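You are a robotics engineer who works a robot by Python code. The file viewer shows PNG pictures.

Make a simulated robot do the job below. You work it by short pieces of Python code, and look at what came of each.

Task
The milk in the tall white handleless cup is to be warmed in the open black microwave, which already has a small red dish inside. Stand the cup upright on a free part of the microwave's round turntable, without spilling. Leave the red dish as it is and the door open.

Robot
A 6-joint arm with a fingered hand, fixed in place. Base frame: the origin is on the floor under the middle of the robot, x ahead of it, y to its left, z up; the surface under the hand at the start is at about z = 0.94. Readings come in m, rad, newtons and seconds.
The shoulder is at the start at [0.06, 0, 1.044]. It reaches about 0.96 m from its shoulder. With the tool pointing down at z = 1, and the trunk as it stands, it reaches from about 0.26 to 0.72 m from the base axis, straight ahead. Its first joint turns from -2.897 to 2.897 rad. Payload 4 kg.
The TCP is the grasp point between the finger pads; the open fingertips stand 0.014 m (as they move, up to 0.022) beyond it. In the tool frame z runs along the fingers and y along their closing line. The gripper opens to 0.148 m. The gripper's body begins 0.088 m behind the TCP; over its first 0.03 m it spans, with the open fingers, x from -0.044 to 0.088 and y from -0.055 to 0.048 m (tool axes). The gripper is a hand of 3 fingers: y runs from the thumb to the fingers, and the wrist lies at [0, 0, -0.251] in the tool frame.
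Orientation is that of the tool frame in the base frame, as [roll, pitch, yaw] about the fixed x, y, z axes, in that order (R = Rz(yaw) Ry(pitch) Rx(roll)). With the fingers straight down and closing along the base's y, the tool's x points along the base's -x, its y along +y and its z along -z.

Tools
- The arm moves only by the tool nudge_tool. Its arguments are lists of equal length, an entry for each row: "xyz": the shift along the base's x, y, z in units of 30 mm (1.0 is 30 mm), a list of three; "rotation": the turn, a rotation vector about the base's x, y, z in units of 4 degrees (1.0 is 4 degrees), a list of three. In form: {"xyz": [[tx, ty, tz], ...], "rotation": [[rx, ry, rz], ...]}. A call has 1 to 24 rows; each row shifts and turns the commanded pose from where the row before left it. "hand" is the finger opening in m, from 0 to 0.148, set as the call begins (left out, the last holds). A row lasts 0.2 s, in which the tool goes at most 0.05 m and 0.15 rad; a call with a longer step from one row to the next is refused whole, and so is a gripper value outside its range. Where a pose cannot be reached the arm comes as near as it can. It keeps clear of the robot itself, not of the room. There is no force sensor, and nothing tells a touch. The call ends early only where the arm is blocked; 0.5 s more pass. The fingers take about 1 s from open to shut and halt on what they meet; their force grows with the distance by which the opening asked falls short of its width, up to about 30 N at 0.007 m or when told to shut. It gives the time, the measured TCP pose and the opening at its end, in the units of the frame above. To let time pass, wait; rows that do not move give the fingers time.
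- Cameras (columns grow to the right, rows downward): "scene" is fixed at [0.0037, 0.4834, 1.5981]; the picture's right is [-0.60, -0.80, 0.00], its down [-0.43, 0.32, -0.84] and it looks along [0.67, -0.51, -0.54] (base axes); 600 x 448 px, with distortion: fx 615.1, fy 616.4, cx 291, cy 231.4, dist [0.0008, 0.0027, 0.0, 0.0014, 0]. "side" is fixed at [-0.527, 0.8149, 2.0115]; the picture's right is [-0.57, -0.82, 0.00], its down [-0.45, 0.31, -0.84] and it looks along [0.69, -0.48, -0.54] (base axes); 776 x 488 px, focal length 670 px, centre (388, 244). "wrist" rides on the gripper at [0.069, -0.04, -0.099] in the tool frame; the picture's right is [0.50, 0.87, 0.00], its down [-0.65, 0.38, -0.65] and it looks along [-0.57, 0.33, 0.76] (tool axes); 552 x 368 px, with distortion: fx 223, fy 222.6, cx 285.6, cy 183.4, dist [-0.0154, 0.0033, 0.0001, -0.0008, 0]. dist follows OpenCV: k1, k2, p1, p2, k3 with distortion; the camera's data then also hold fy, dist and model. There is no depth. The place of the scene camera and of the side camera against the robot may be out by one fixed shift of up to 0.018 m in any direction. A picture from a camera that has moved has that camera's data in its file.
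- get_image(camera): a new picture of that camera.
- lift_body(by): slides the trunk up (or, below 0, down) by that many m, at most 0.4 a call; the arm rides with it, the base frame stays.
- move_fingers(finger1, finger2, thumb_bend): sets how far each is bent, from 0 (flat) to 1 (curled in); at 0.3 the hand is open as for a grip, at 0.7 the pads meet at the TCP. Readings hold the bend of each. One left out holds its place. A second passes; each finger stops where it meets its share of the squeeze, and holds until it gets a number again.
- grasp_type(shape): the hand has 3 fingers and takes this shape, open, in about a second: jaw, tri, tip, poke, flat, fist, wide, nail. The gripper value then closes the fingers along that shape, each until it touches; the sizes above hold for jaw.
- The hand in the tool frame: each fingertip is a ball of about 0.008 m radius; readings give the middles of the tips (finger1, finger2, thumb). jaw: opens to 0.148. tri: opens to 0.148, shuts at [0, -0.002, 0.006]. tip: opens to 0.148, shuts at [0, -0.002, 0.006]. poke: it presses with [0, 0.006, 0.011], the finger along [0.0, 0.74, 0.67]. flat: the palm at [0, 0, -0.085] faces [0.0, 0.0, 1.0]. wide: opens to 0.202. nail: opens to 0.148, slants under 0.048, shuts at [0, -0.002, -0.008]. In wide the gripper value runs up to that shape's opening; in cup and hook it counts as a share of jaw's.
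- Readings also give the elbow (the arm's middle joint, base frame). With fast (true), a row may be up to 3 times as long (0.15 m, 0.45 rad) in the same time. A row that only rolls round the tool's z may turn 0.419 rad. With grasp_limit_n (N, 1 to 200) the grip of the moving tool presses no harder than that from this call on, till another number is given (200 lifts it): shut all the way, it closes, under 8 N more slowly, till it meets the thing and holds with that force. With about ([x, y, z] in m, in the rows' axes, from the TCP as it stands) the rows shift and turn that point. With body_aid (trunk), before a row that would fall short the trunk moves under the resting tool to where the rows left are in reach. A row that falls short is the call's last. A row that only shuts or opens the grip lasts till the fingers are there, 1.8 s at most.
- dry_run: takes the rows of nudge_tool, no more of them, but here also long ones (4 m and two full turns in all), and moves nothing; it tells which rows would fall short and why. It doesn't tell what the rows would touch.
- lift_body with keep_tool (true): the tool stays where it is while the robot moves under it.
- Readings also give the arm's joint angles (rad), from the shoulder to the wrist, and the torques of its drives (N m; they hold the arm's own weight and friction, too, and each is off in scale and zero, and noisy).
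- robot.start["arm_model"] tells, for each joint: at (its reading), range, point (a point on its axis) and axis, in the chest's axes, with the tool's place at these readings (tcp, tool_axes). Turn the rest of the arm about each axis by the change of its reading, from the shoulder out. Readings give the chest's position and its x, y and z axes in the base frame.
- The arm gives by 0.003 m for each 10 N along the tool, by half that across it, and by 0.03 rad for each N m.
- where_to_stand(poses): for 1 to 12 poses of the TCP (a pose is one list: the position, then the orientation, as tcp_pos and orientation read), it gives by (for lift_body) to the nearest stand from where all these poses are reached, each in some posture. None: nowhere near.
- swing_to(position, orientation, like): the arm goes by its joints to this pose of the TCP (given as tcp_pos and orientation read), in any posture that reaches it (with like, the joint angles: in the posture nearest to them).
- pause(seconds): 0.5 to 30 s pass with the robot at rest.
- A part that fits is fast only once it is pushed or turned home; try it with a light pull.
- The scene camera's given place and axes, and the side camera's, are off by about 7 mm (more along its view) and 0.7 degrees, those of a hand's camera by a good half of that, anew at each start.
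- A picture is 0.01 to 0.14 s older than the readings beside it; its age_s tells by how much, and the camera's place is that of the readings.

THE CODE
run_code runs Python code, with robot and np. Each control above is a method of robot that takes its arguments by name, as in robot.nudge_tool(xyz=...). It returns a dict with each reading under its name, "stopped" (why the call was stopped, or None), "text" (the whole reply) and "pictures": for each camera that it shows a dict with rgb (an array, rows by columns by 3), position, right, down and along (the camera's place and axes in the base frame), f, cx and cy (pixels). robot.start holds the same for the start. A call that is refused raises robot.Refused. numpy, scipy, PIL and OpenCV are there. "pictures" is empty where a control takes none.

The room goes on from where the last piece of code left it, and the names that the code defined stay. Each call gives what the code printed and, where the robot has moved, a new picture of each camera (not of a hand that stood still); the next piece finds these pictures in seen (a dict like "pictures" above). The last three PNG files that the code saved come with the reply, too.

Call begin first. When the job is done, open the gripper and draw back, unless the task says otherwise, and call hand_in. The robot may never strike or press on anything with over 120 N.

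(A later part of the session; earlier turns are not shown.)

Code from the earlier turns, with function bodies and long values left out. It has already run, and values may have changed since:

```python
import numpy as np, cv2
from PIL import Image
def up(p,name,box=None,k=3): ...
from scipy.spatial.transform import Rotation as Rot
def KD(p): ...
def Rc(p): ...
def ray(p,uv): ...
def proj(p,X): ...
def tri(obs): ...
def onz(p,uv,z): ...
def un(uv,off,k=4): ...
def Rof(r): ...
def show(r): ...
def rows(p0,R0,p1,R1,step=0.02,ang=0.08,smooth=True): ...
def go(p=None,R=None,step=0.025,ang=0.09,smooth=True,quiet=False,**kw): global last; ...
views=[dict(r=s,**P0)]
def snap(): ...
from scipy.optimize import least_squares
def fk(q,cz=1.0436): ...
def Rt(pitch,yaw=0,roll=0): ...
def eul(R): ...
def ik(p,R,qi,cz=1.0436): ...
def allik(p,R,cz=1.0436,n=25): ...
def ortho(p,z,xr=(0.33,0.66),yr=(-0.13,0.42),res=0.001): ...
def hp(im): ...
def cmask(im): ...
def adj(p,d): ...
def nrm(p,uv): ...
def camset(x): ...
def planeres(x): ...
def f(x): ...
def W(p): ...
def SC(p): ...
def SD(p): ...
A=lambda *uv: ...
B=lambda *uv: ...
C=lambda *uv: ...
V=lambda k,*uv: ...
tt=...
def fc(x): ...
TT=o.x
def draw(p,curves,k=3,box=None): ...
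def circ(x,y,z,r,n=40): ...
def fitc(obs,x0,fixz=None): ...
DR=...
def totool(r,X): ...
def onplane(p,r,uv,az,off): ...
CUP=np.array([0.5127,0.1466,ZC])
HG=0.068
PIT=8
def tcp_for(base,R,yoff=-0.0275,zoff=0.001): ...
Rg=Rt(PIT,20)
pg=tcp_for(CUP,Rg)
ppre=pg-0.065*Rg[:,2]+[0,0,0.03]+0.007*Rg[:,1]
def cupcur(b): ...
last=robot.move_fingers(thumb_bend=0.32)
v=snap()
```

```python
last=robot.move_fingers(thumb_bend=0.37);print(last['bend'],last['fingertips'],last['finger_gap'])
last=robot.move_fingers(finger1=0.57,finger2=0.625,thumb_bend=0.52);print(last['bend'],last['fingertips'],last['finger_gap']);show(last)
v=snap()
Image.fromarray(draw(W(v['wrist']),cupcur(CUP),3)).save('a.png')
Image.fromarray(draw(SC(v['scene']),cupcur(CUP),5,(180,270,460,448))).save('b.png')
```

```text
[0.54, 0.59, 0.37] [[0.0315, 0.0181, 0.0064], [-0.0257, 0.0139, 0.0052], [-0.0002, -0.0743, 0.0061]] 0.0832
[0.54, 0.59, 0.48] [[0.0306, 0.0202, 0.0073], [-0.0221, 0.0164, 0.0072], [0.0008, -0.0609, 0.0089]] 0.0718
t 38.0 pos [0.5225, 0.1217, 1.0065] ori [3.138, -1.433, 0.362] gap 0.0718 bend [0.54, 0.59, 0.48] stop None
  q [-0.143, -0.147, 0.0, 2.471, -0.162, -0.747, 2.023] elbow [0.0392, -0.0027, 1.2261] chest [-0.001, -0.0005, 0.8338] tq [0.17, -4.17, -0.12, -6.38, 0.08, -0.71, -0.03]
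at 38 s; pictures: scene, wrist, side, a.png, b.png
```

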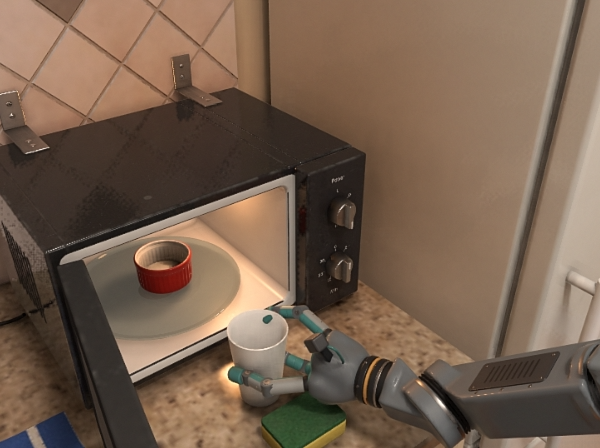

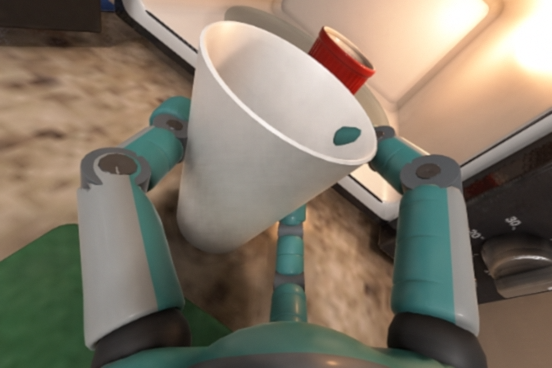

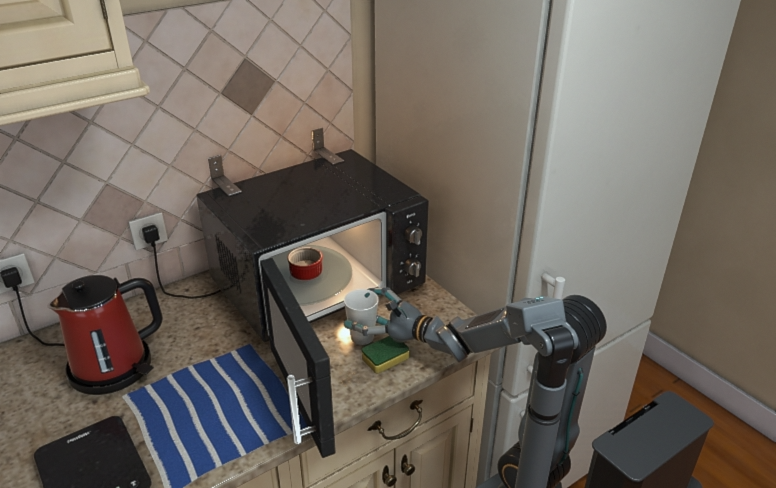

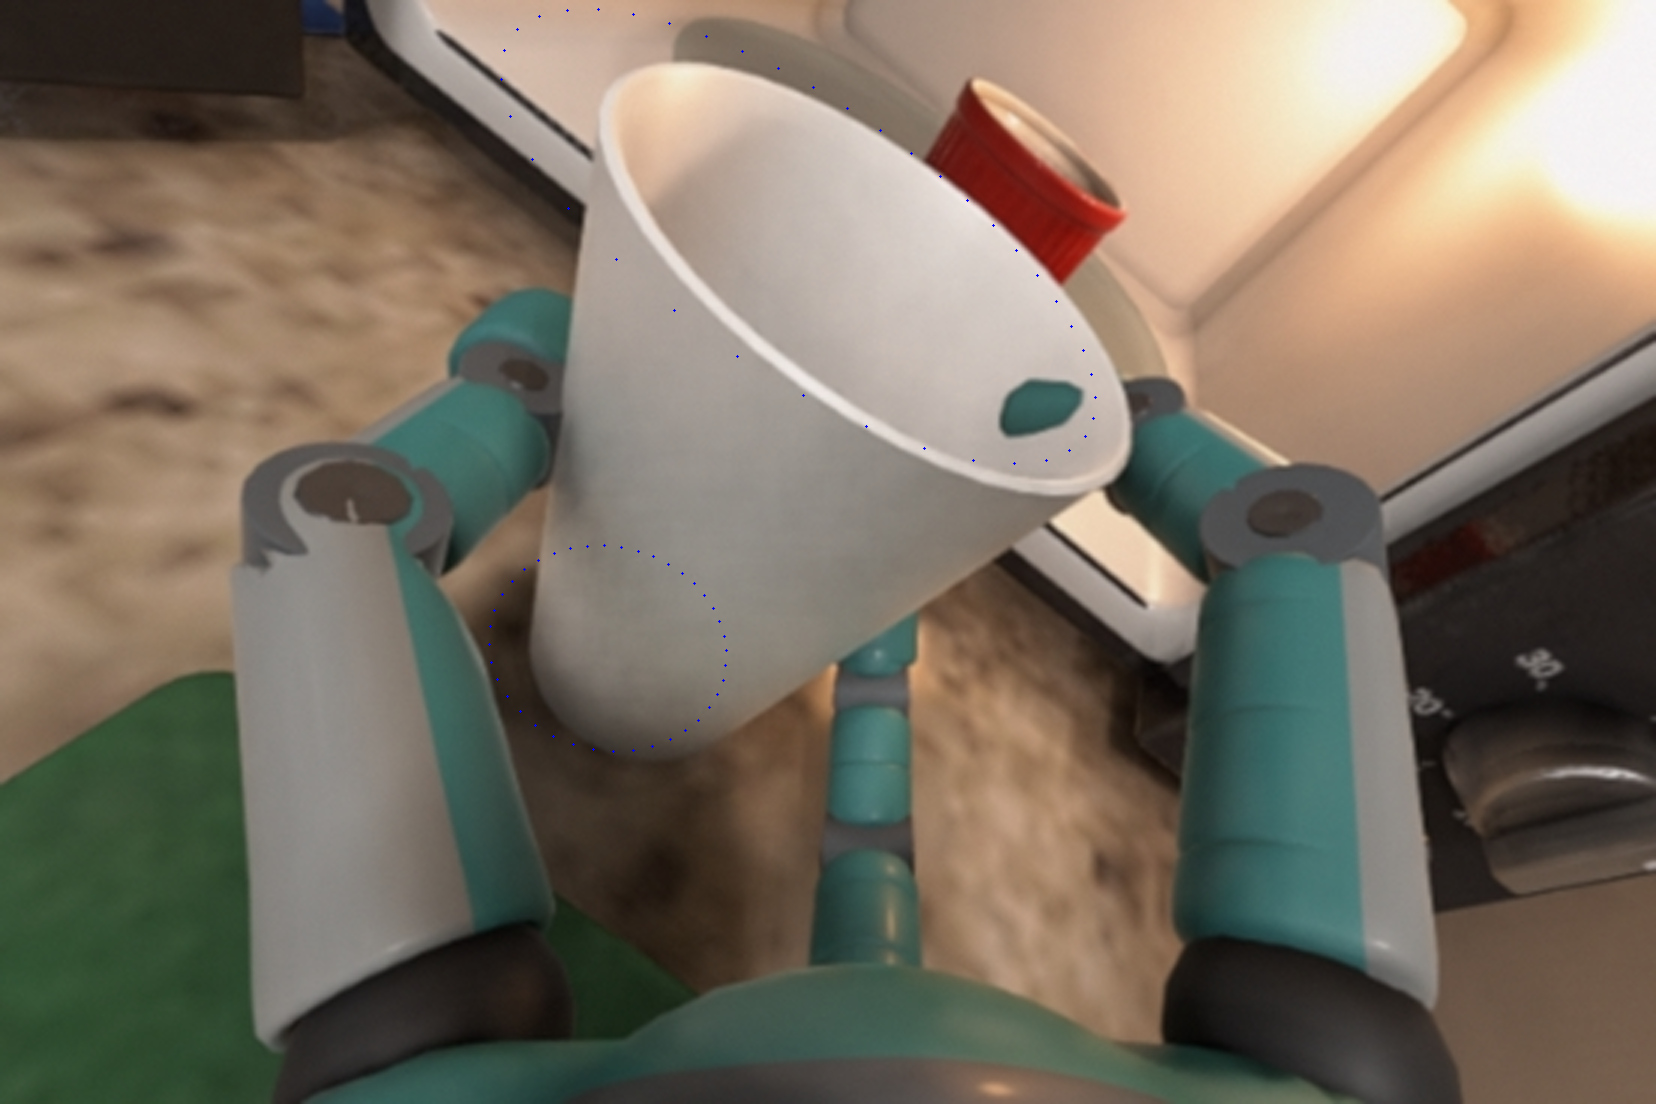

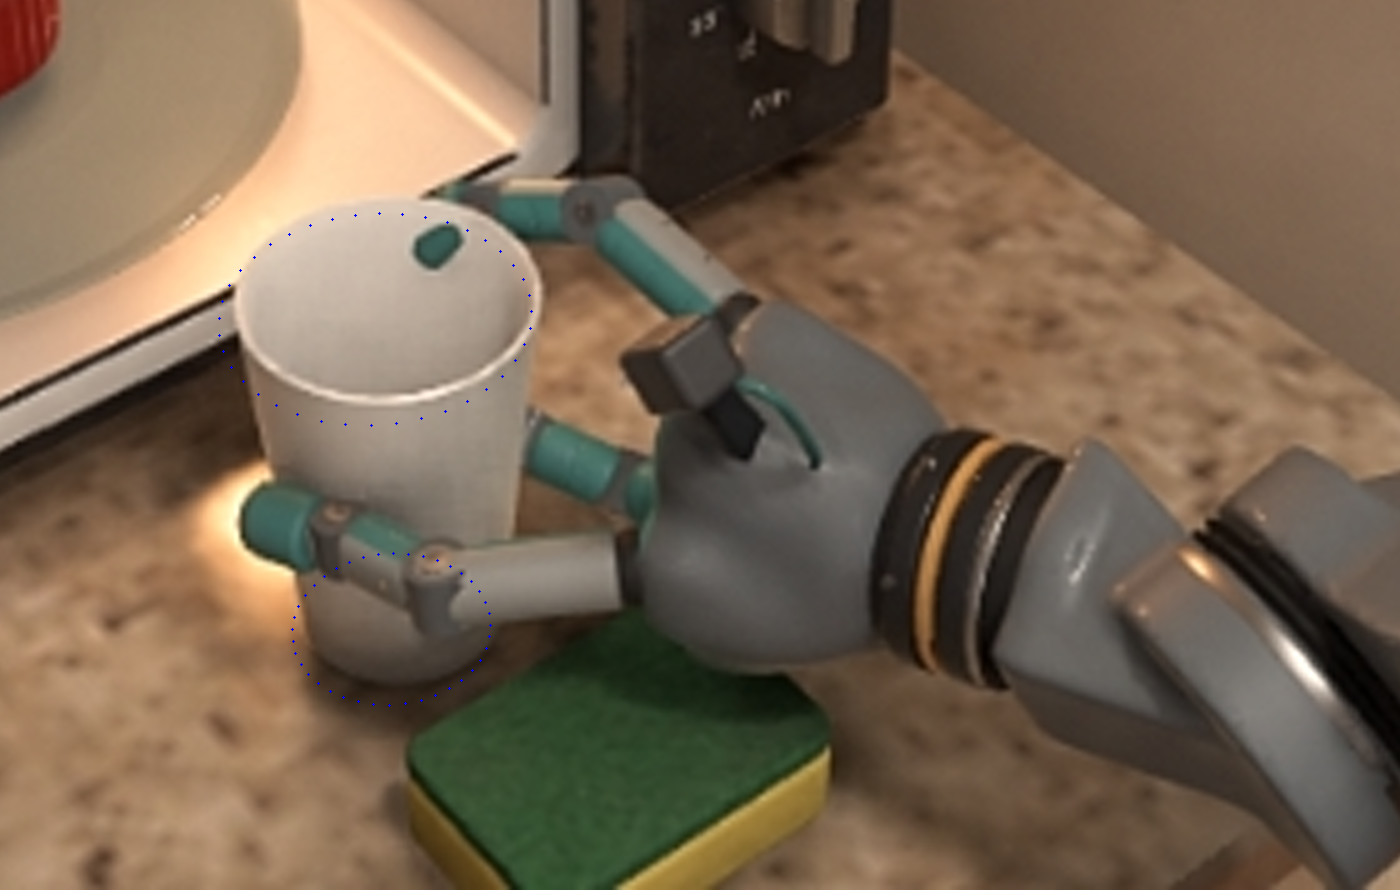

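```python
def cupframe(x):
    a=np.array([x[3],x[4],1.]);a/=np.linalg.norm(a);e1=np.cross([0,1,0],a);e1/=np.linalg.norm(e1);e2=np.cross(a,e1);return np.array(x[:3]),a,e1,e2
HC,RB,RR=0.1145,0.0277,0.0398
def cupcurves(x,n=40):
    b,a,e1,e2=cupframe(x);t=np.linspace(0,2*np.pi,n,endpoint=False);c=np.outer(np.cos(t),e1)+np.outer(np.sin(t),e2)
    return [b+RB*c,b+HC*a+RR*c]
def segd(P,u):
    Q=np.roll(P,-1,0);d=Q-P;t=np.clip(((u-P)*d).sum(1)/(d*d).sum(1),0,1);return np.linalg.norm(P+t[:,None]*d-u,axis=1).min()
def fitcup(obs,x0):
    def f(x):
        cb,cr=cupcurves(x,180);r=[]
        for p,rim,sil in obs:
            ur=proj(p,cr);ub=proj(p,cb)
            h=cv2.convexHull(np.r_[ur,ub].astype(np.float32),returnPoints=False)[:,0];H=np.r_[ur,ub][h]
            r+=[segd(ur,np.array(u)) for u in rim]+[segd(H,np.array(u)) for u in sil]
        return r
    o=least_squares(f,x0,x_scale=[1e-3]*3+[1e-2]*2,diff_step=None,loss='soft_l1')
    print('base',o.x[:3],'tilt deg',np.degrees(o.x[3:]),'res',np.round(o.fun,1));return o.x
U=lambda L,off,k:[un(u,off,k) for u in L]
def cw(rim,sil): return (W(v['wrist']),U(rim,(0,0),3),U(sil,(0,0),3))
v=views[-2]
xa=fitcup([cw([(514,90),(605,29),(820,103),(1020,262),(1090,410),(1010,473),(750,374),(585,230)],[(503,300),(492,600),(950,546),(780,672),(620,756),(530,724)]),(SC(views[-3]['scene']),U([(222,325),(529,315),(380,214),(370,425)],(180,270),5),U([(390,706)],(180,270),5))],[*CUP,0,0])
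v=views[-1]
xb=fitcup([cw([(598,125),(680,62),(870,138),(1060,283),(1132,430),(1060,494),(860,428),(690,295)],[(580,240),(545,530),(1000,555),(760,705),(640,760),(560,727)]),(SC(v['scene']),U([(235,300),(543,295),(390,199),(385,406)],(180,270),5),U([(400,684),(330,660)],(180,270),5))],[*CUP,0,0])
rgrasp=last
p=np.array(last['tcp_pos']);go(p+[0,0,0.015],None,step=0.004);print(last['fingertips'])
v=snap()
Image.fromarray(draw(W(v['wrist']),cupcurves(xb+np.r_[np.array(last['tcp_pos'])-p,0,0]),3)).save('a.png')
Image.fromarray(draw(SC(v['scene']),cupcurves(xb+np.r_[np.array(last['tcp_pos'])-p,0,0]),5,(180,270,460,448))).save('b.png')
```

```text
base [0.512  0.1464 0.9381] tilt deg [-0.044   0.1618] res [0.  0.5 0.  0.7 0.8 0.1 0.1 0.5 0.8 0.3 0.3 0.8 0.3 0.2 0.2 0.4 0.3 0.2 0.1]
base [0.5167 0.1387 0.9369] tilt deg [-0.0754  0.0316] res [0.8 0.3 1.5 1.9 0.4 0.6 0.3 0.6 0.1 0.3 0.2 2.3 0.1 1.5 0.6 0.3 0.1 0.2 0.2 0.1]
t 39.5 pos [0.5221, 0.1204, 1.0212] ori [3.125, -1.431, 0.373] gap 0.072 bend [0.54, 0.59, 0.48] stop None
  q [-0.143, -0.176, 0.0, 2.442, -0.211, -0.682, 2.042] elbow [0.0296, -0.0026, 1.2276] chest [-0.0009, -0.0004, 0.8337] tq [0.03, -6.02, -0.22, -7.73, 0.23, -0.92, 0.08]
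[[0.0306, 0.0202, 0.0073], [-0.0221, 0.0164, 0.0072], [0.0008, -0.0609, 0.0089]]
at 40 s; pictures: scene, wrist, side, a.png, b.png
```

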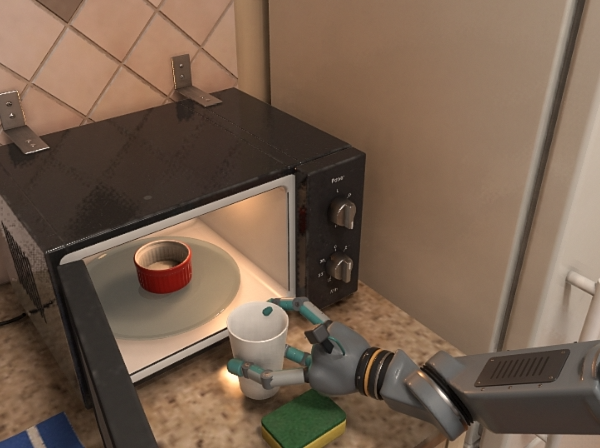

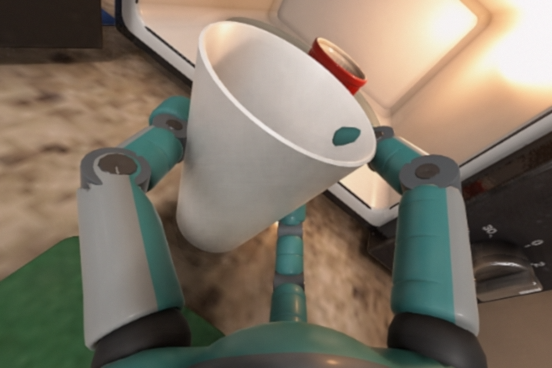

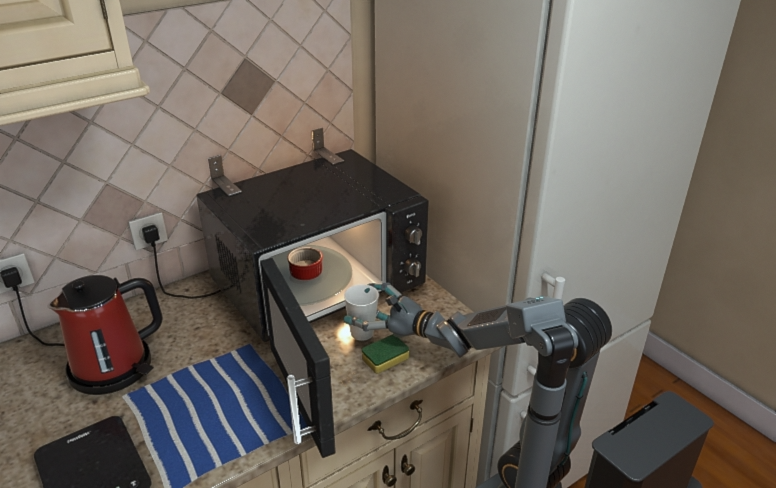

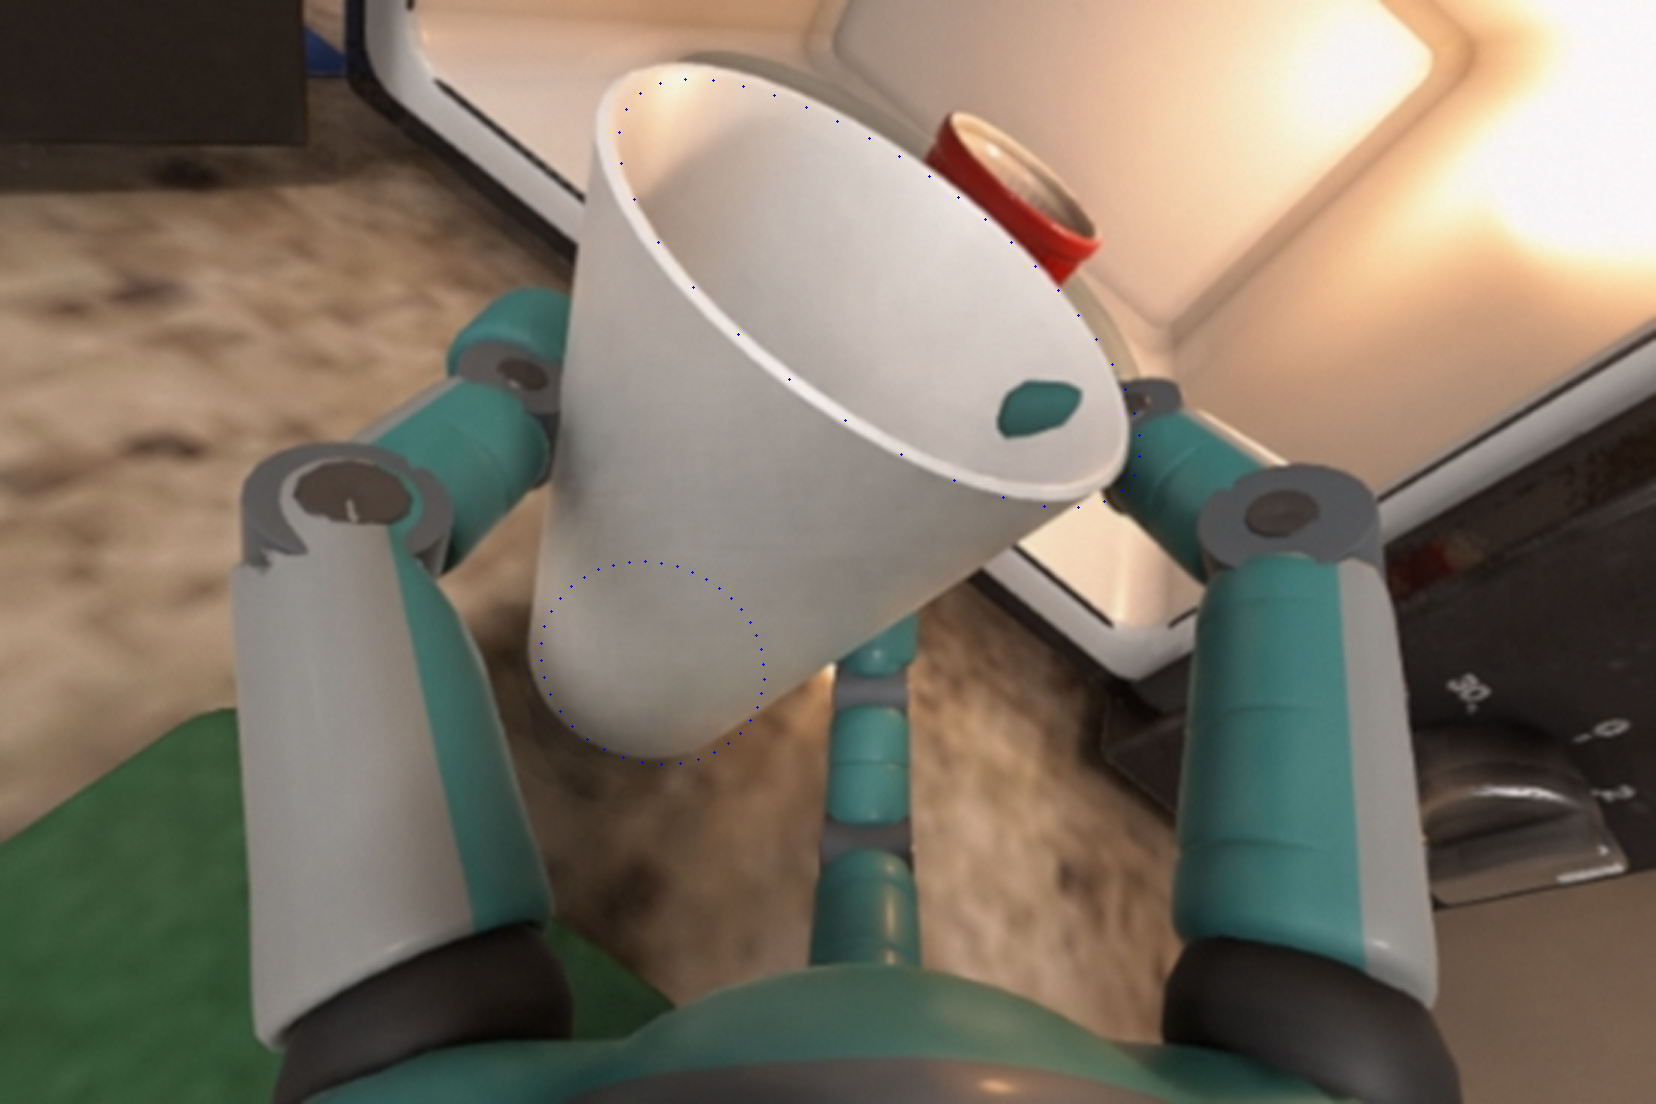

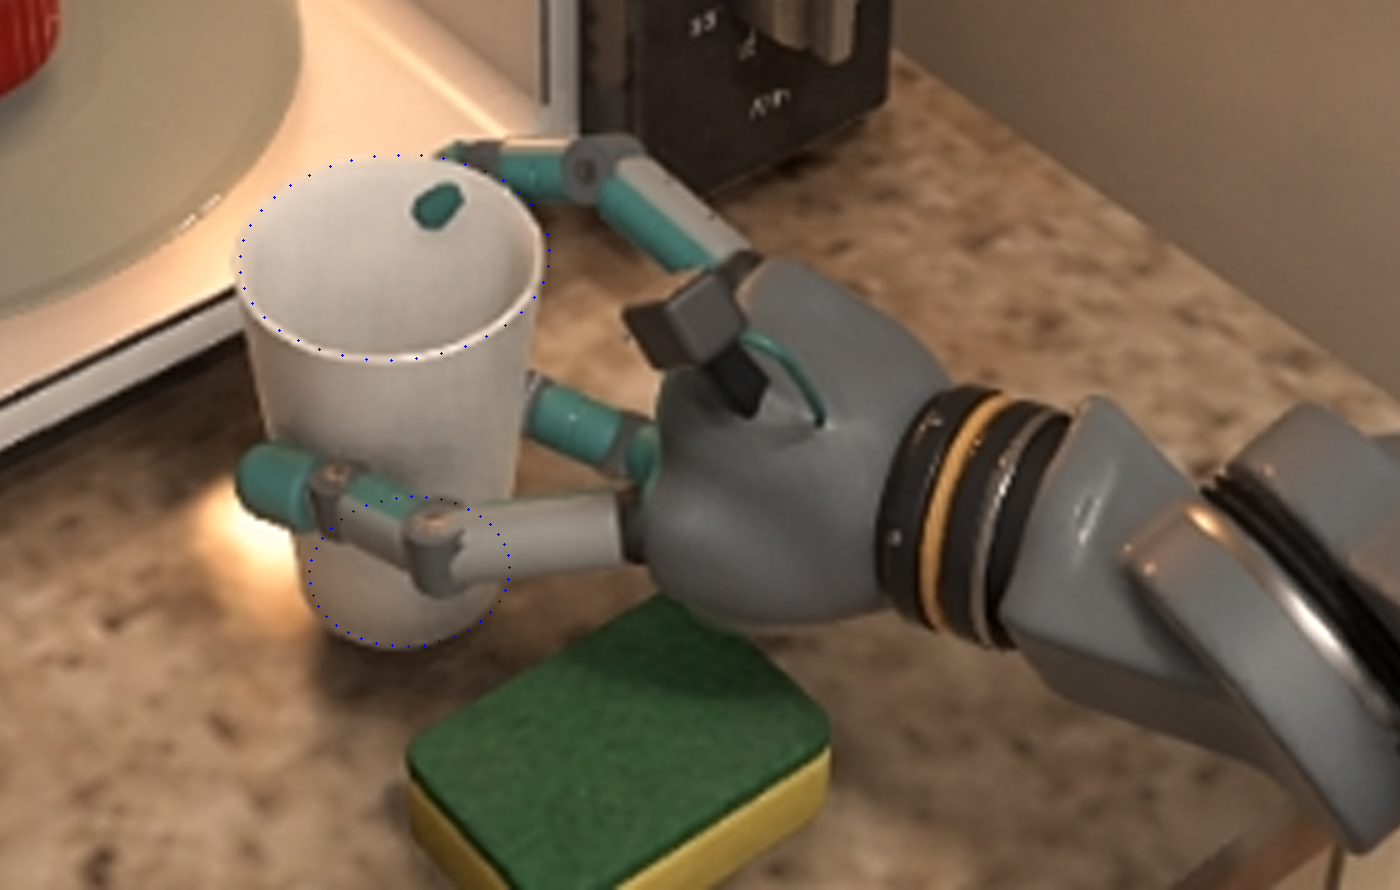

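```python
bt=totool(rgrasp,[0.5163,0.1392,0.9378]);at=Rof(rgrasp).T@np.array([0,0,1.]);print(bt,at)
def Rup(yaw):
    R=Rt(PIT,yaw);a=R@at;ax=np.cross(a,[0,0,1]);return Rot.from_rotvec(ax).as_matrix()@R
def cupgo(b,yaw,**kw):
    R=Rup(yaw);r=go(np.array(b)-R@bt,R,**kw);x=cupnow();print('  cup',x[:3],np.degrees(x[3:]));return r
def cupnow():
    R=Rof(last);a=R@at;return np.r_[np.array(last['tcp_pos'])+R@bt,a[:2]/a[2]]
cupgo([0.516,0.14,1.010],20,step=0.008)
cupgo([0.53,0.175,1.010],10,step=0.006,ang=0.02)
cupgo([0.55,0.21,1.010],0,step=0.006,ang=0.02)
v=snap();print(last['fingertips'])
Image.fromarray(draw(W(v['wrist']),cupcurves(cupnow()),3)).save('a.png')
Image.fromarray(draw(SC(v['scene']),cupcurves(cupnow())+[circ(0.695,0.21,0.9905,RB)],4,(60,170,400,448))).save('b.png')
```

```text
[-0.068  -0.0186  0.0098] [ 0.9905  0.0005 -0.1374]
t 42.1 pos [0.5225, 0.1221, 1.0799] ori [-3.123, -1.428, 0.33] gap 0.0719 bend [0.54, 0.59, 0.48] stop None
  q [-0.159, -0.257, 0.0, 2.295, -0.431, -0.431, 2.164] elbow [-0.0061, -0.0108, 1.2205] chest [-0.001, -0.0004, 0.8337] tq [-0.2, -5.09, -0.14, -8.51, 0.26, -0.83, 0.06]
  cup [0.5161 0.1397 1.0113] [ 0.3294 -0.0717]
t 45.1 pos [0.5338, 0.1565, 1.078] ori [3.103, -1.434, 0.215] gap 0.0719 bend [0.55, 0.59, 0.48] stop None
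  q [-0.456, -0.19, 0.0, 2.253, 0.819, -0.515, 1.098] elbow [0.0298, -0.0173, 1.2278] chest [-0.0009, -0.0003, 0.8337] tq [-0.23, -5.61, -0.26, -8.4, -0.16, -1.02, 0.01]
  cup [0.531  0.1745 1.0092] [-0.1101  0.2579]
t 48.4 pos [0.5497, 0.192, 1.079] ori [-3.111, -1.437, -0.035] gap 0.0715 bend [0.55, 0.59, 0.48] stop None
  q [-0.672, -0.056, 0.0, 2.121, 1.412, -0.852, 0.829] elbow [0.0737, 0.0092, 1.2271] chest [-0.0008, -0.0002, 0.8337] tq [0.44, -8.29, -0.14, -8.19, -0.72, -0.74, -0.02]
  cup [0.5504 0.2109 1.0104] [-0.2339 -0.261 ]
[[0.0298, 0.0203, 0.0071], [-0.0221, 0.0164, 0.0072], [0.0008, -0.0609, 0.0089]]
at 48 s; pictures: scene, wrist, side, a.png, b.png
```

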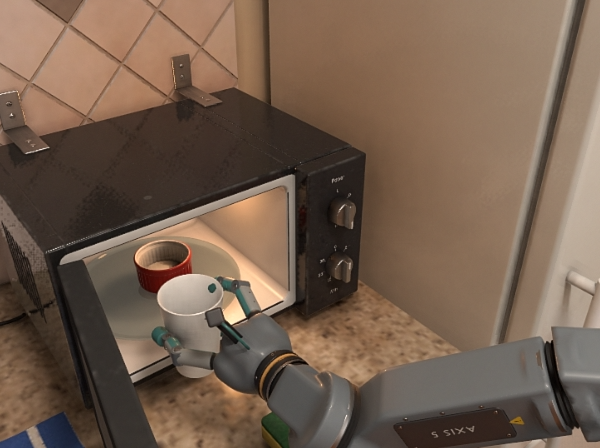

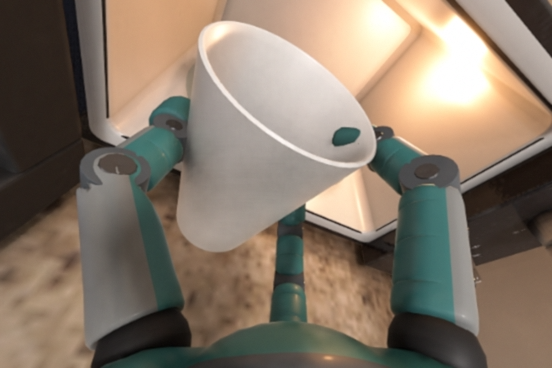

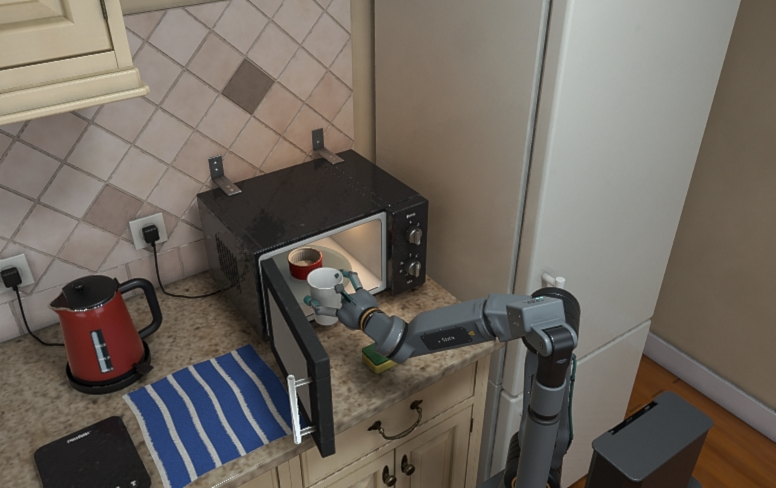

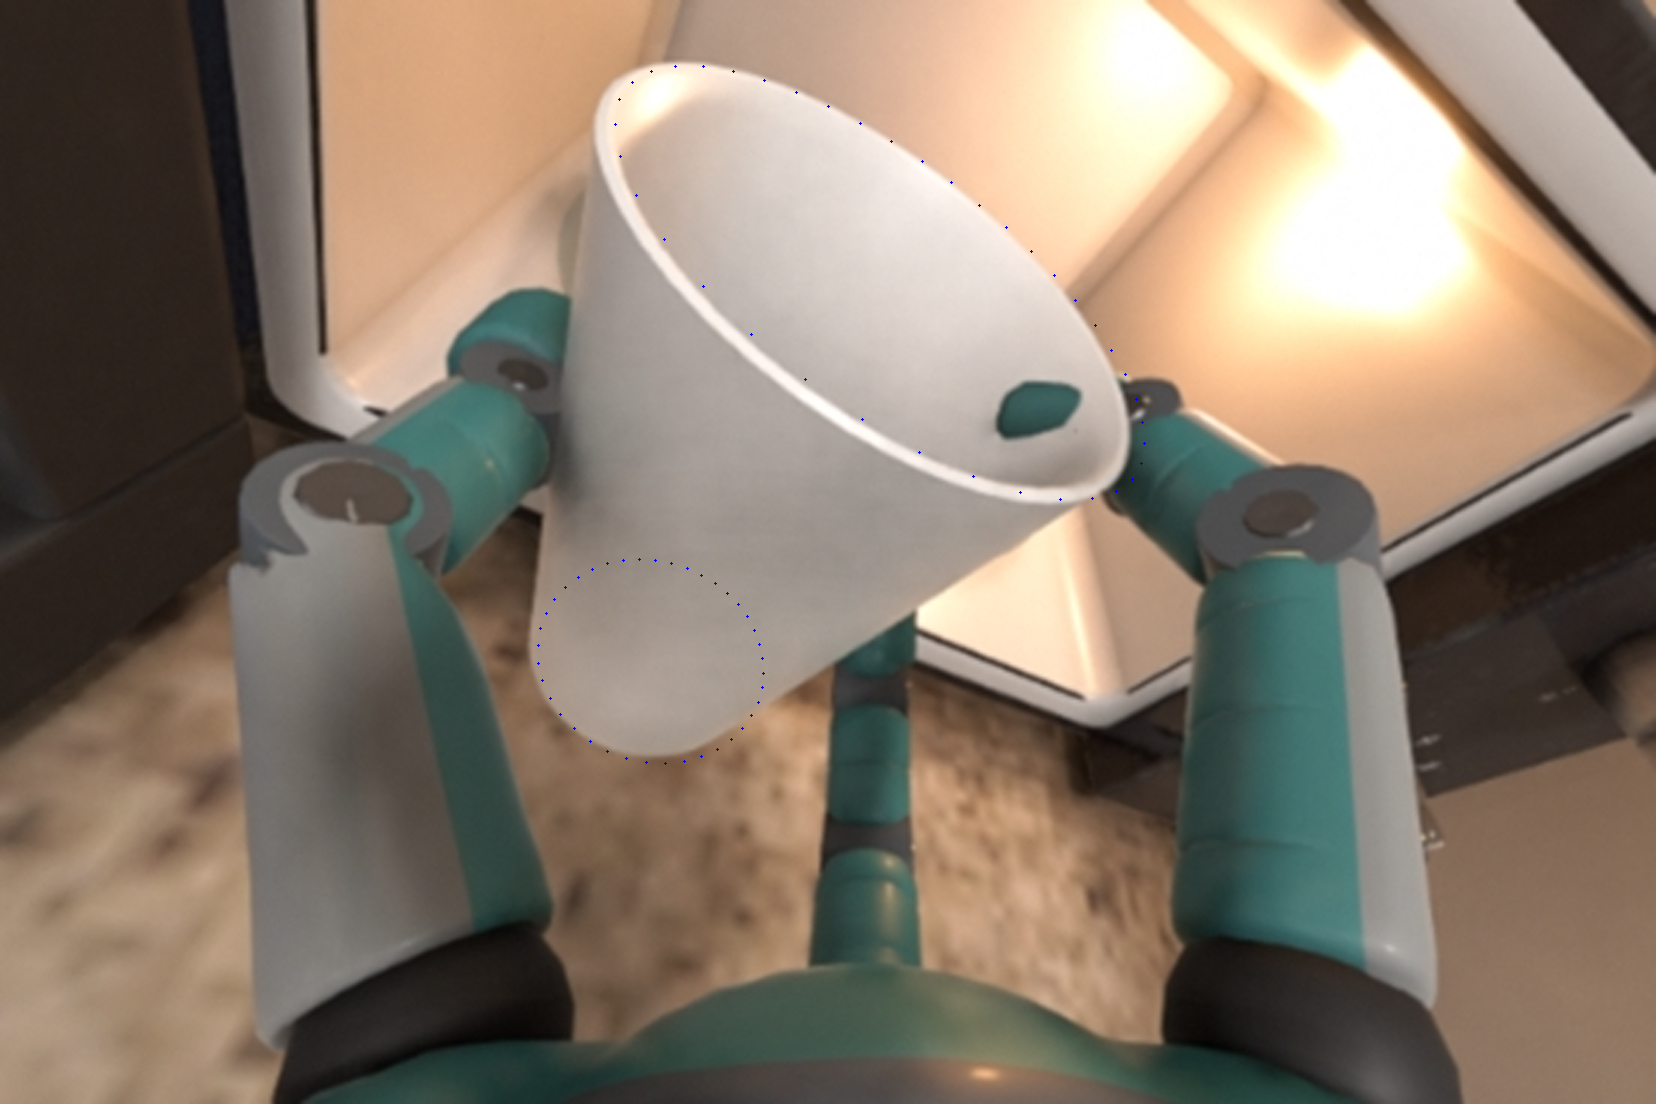

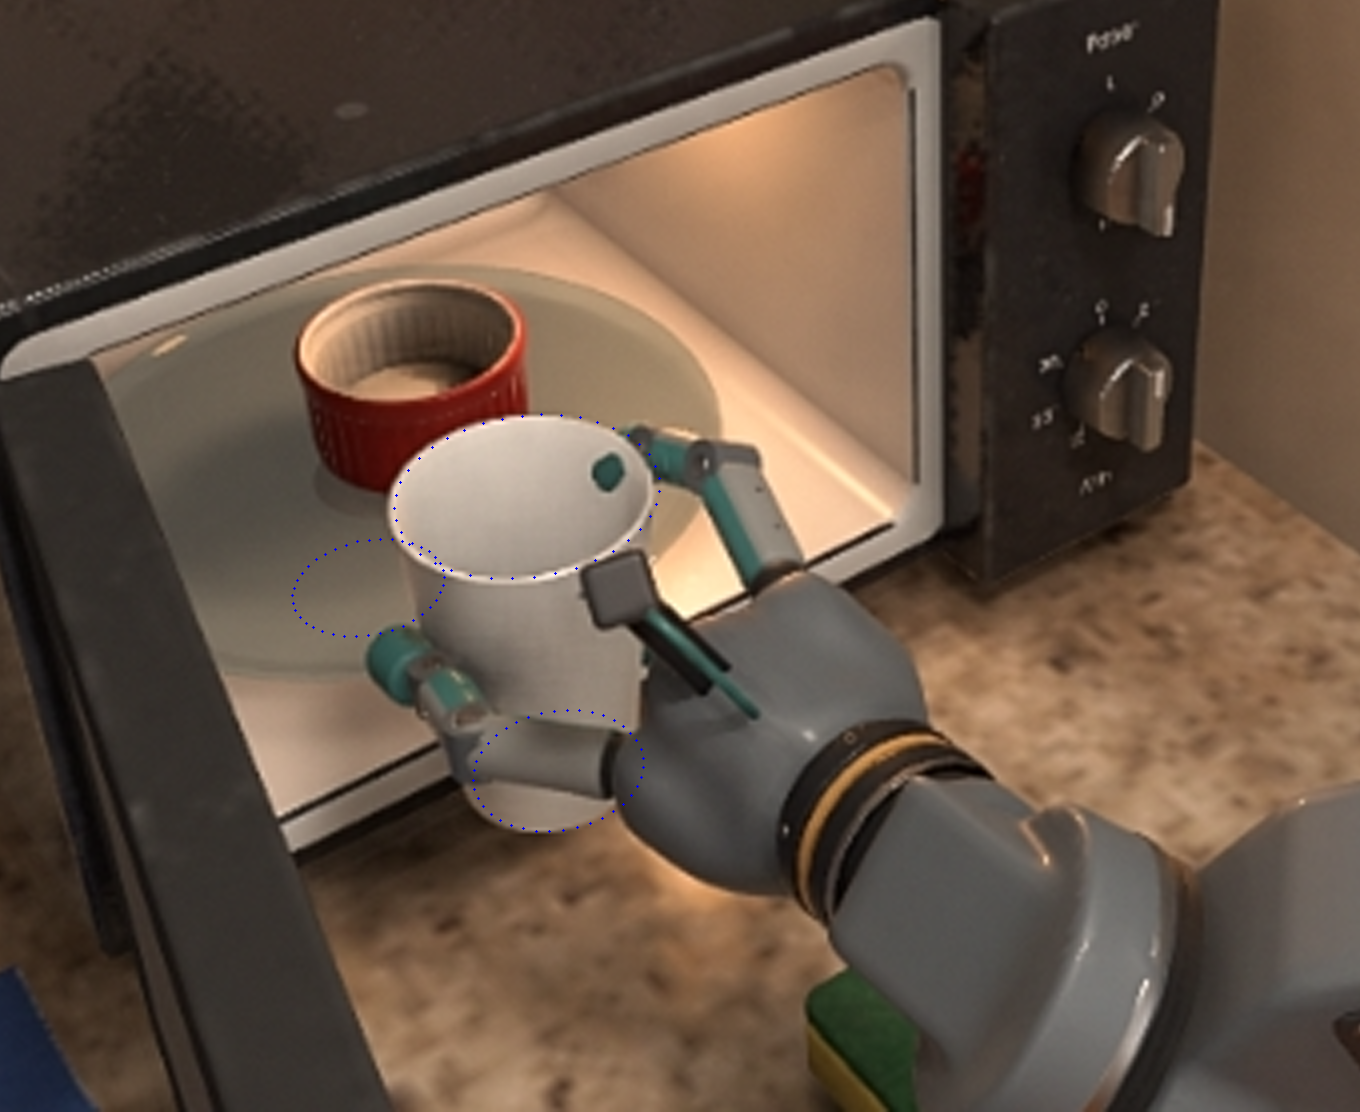

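```python
cupgo([0.66,0.209,1.006],0,step=0.008)
v=snap();print(last['fingertips'])
Image.fromarray(draw(W(v['wrist']),cupcurves(cupnow()),3)).save('a.png')
Image.fromarray(draw(SC(v['scene']),cupcurves(cupnow())+[circ(0.695,0.21,0.9905,RB)],4,(60,170,400,448))).save('b.png')
```

```text
t 53.5 pos [0.6591, 0.1903, 1.0742] ori [3.107, -1.43, 0.038] gap 0.0715 bend [0.55, 0.59, 0.48] stop None
  q [-0.492, 0.166, 0.0, 1.864, 1.225, -0.654, 0.826] elbow [0.1495, 0.0479, 1.2162] chest [0.0002, 0.0009, 0.8333] tq [0.38, -14.11, -0.09, -7.92, -0.53, -0.77, 0.05]
  cup [0.6592 0.2086 1.0054] [0.1662 0.2504]
[[0.0298, 0.0203, 0.0071], [-0.0221, 0.0164, 0.0072], [0.0008, -0.0609, 0.0089]]
at 53 s; pictures: scene, wrist, side, a.png, b.png
```

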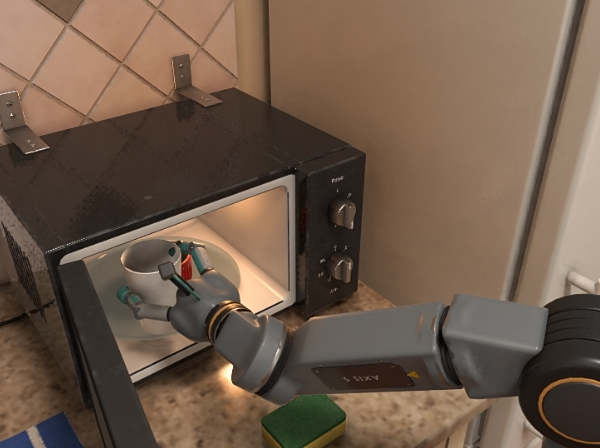

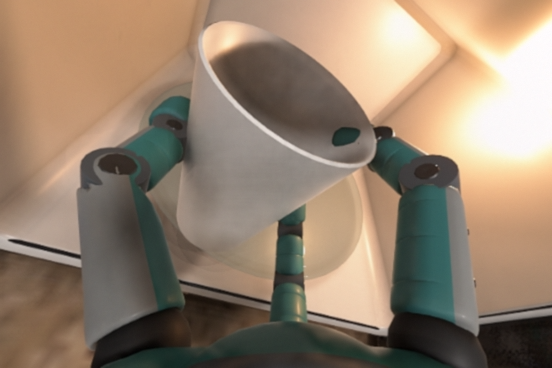

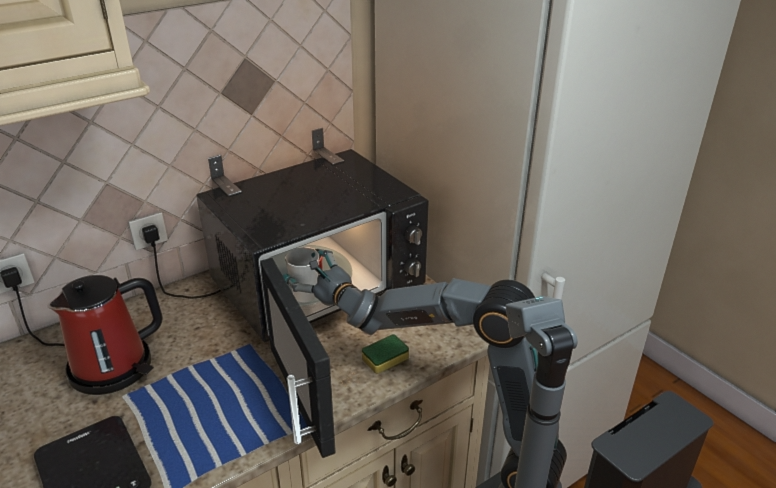

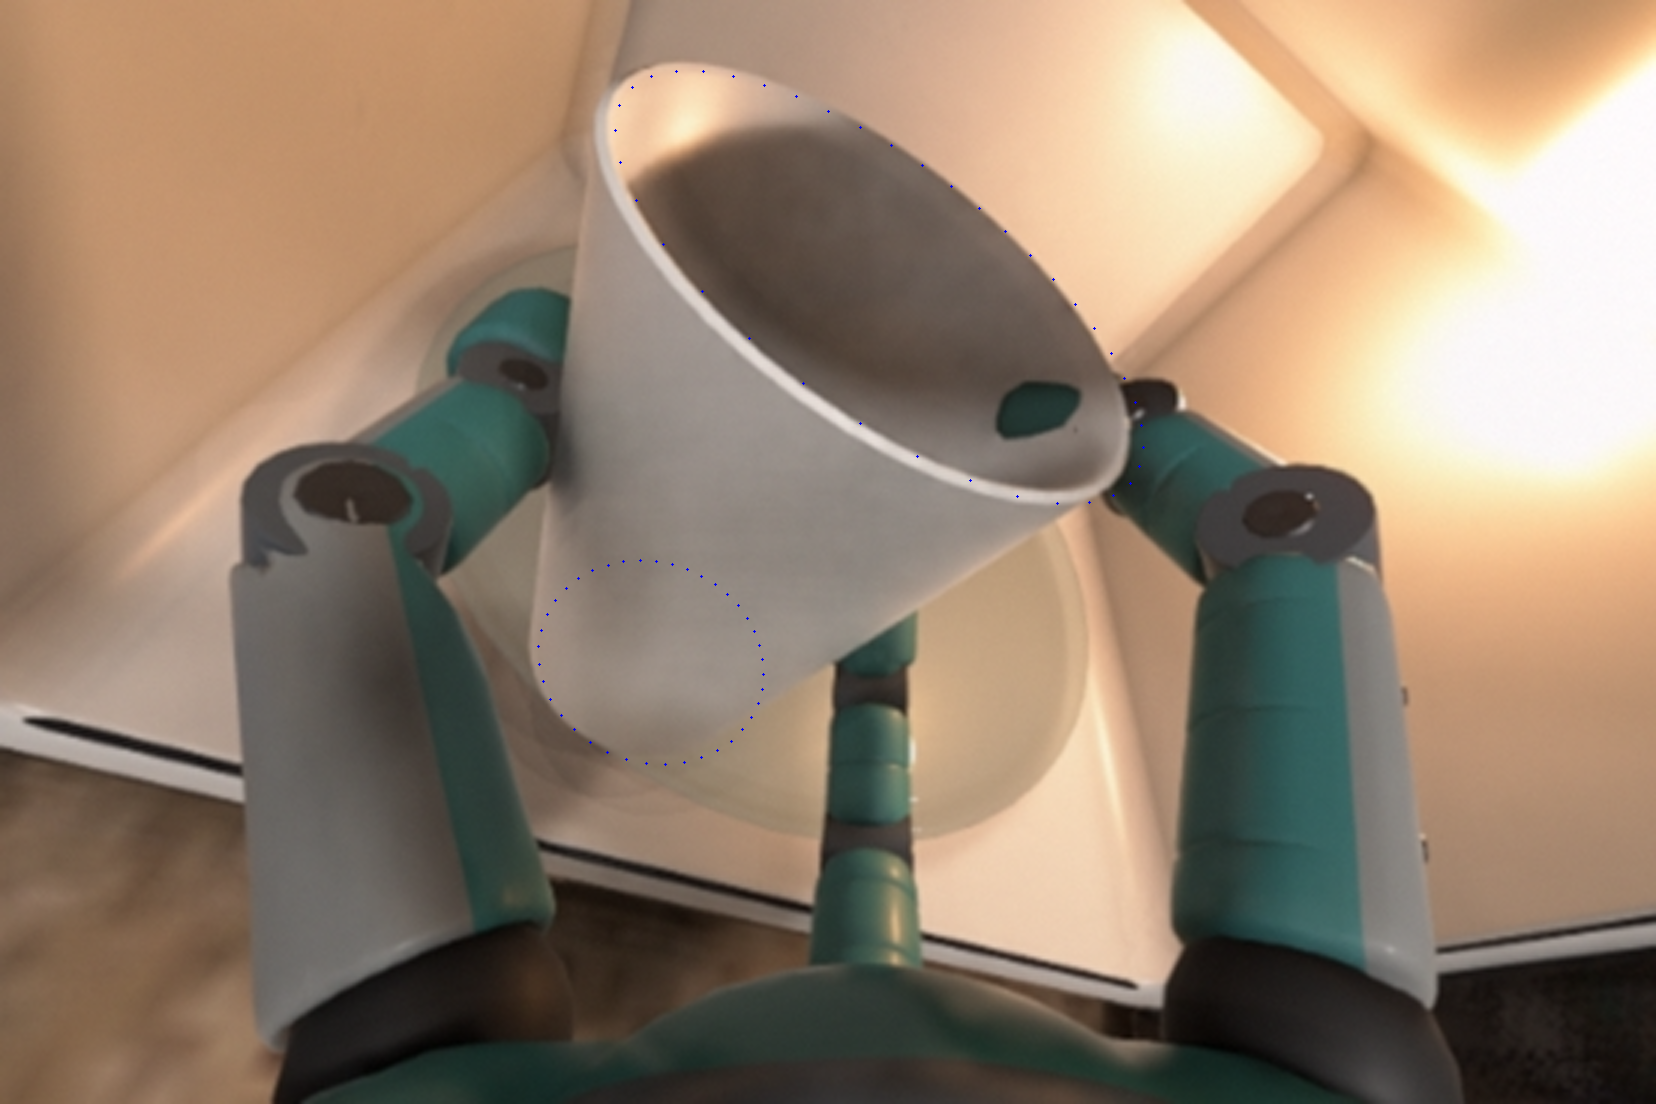

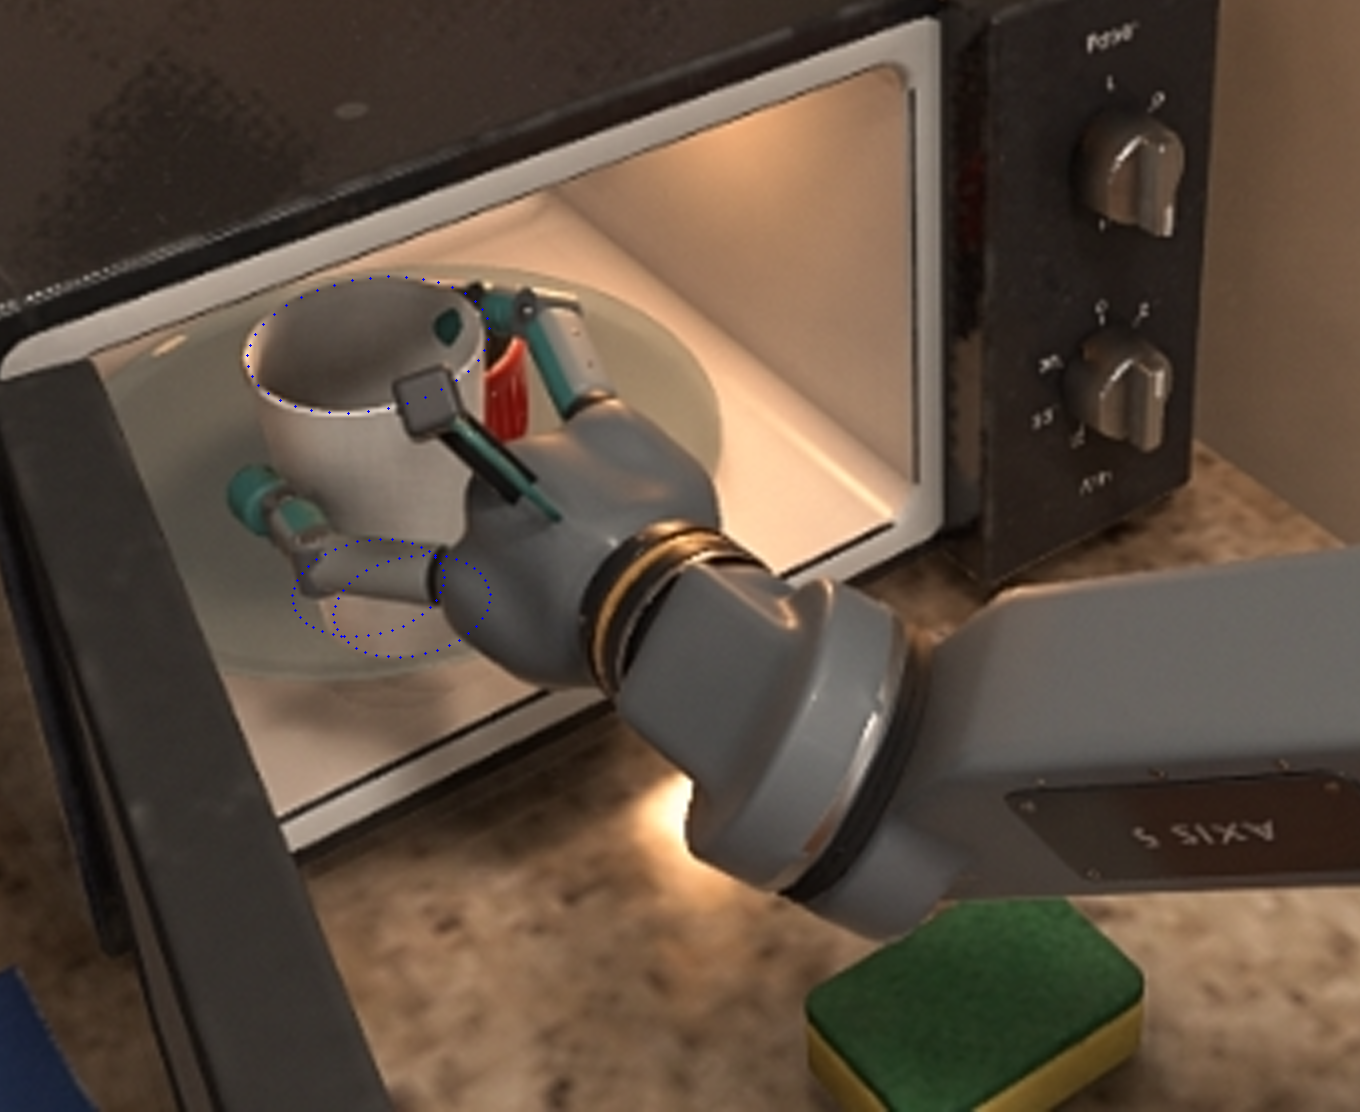

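```python
wv=W(v['wrist'])
tt2=tt+[(wv,un(u,(0,0),3)) for u in[(1088,650),(1058,530),(1020,785),(940,836),(800,830),(700,795),(560,248),(480,290),(420,385)]]
TT2=fitc(tt2,TT)
cupgo([0.694,0.209,1.001],0,step=0.005)
v=snap();print(last['fingertips'])
Image.fromarray(draw(W(v['wrist']),cupcurves(cupnow())+[circ(*TT2,120),circ(*DR)],3)).save('a.png')
Image.fromarray(draw(SC(v['scene']),cupcurves(cupnow()),4,(60,170,400,448))).save('b.png')
```

```text
[0.7658 0.1673 0.9928 0.1334] [ 1.5 -1.5 -0.5  6.   1.5 -1.1  0.5  0.2  1.1  3.5 -0.6 -0.4 -1.8 -0.9  1.4  0.1  0.1  0.9 -1.6  1.1  0.9  0.2  1.4 -8.8 -0.1  0.8 -0.4 -6.  -0.9  0.6  1.4
 -1.   0.6 -0.2 -5.9 -0.1 -3.2 -1.3  2.5  1.2  0.7 -1.2 -1.5 -0.1]
t 55.9 pos [0.6923, 0.1903, 1.0706] ori [-3.138, -1.434, -0.01] gap 0.0715 bend [0.55, 0.59, 0.48] stop None
  q [-0.461, 0.244, 0.0, 1.772, 1.206, -0.627, 0.826] elbow [0.177, 0.0573, 1.2039] chest [0.0003, 0.0009, 0.8333] tq [0.37, -15.07, -0.11, -8.37, -0.53, -0.76, 0.05]
  cup [0.6928 0.2089 1.0019] [-0.0577 -0.056 ]
[[0.0298, 0.0203, 0.0071], [-0.0221, 0.0164, 0.0072], [0.0008, -0.0609, 0.0089]]
at 56 s; pictures: scene, wrist, side, a.png, b.png
```

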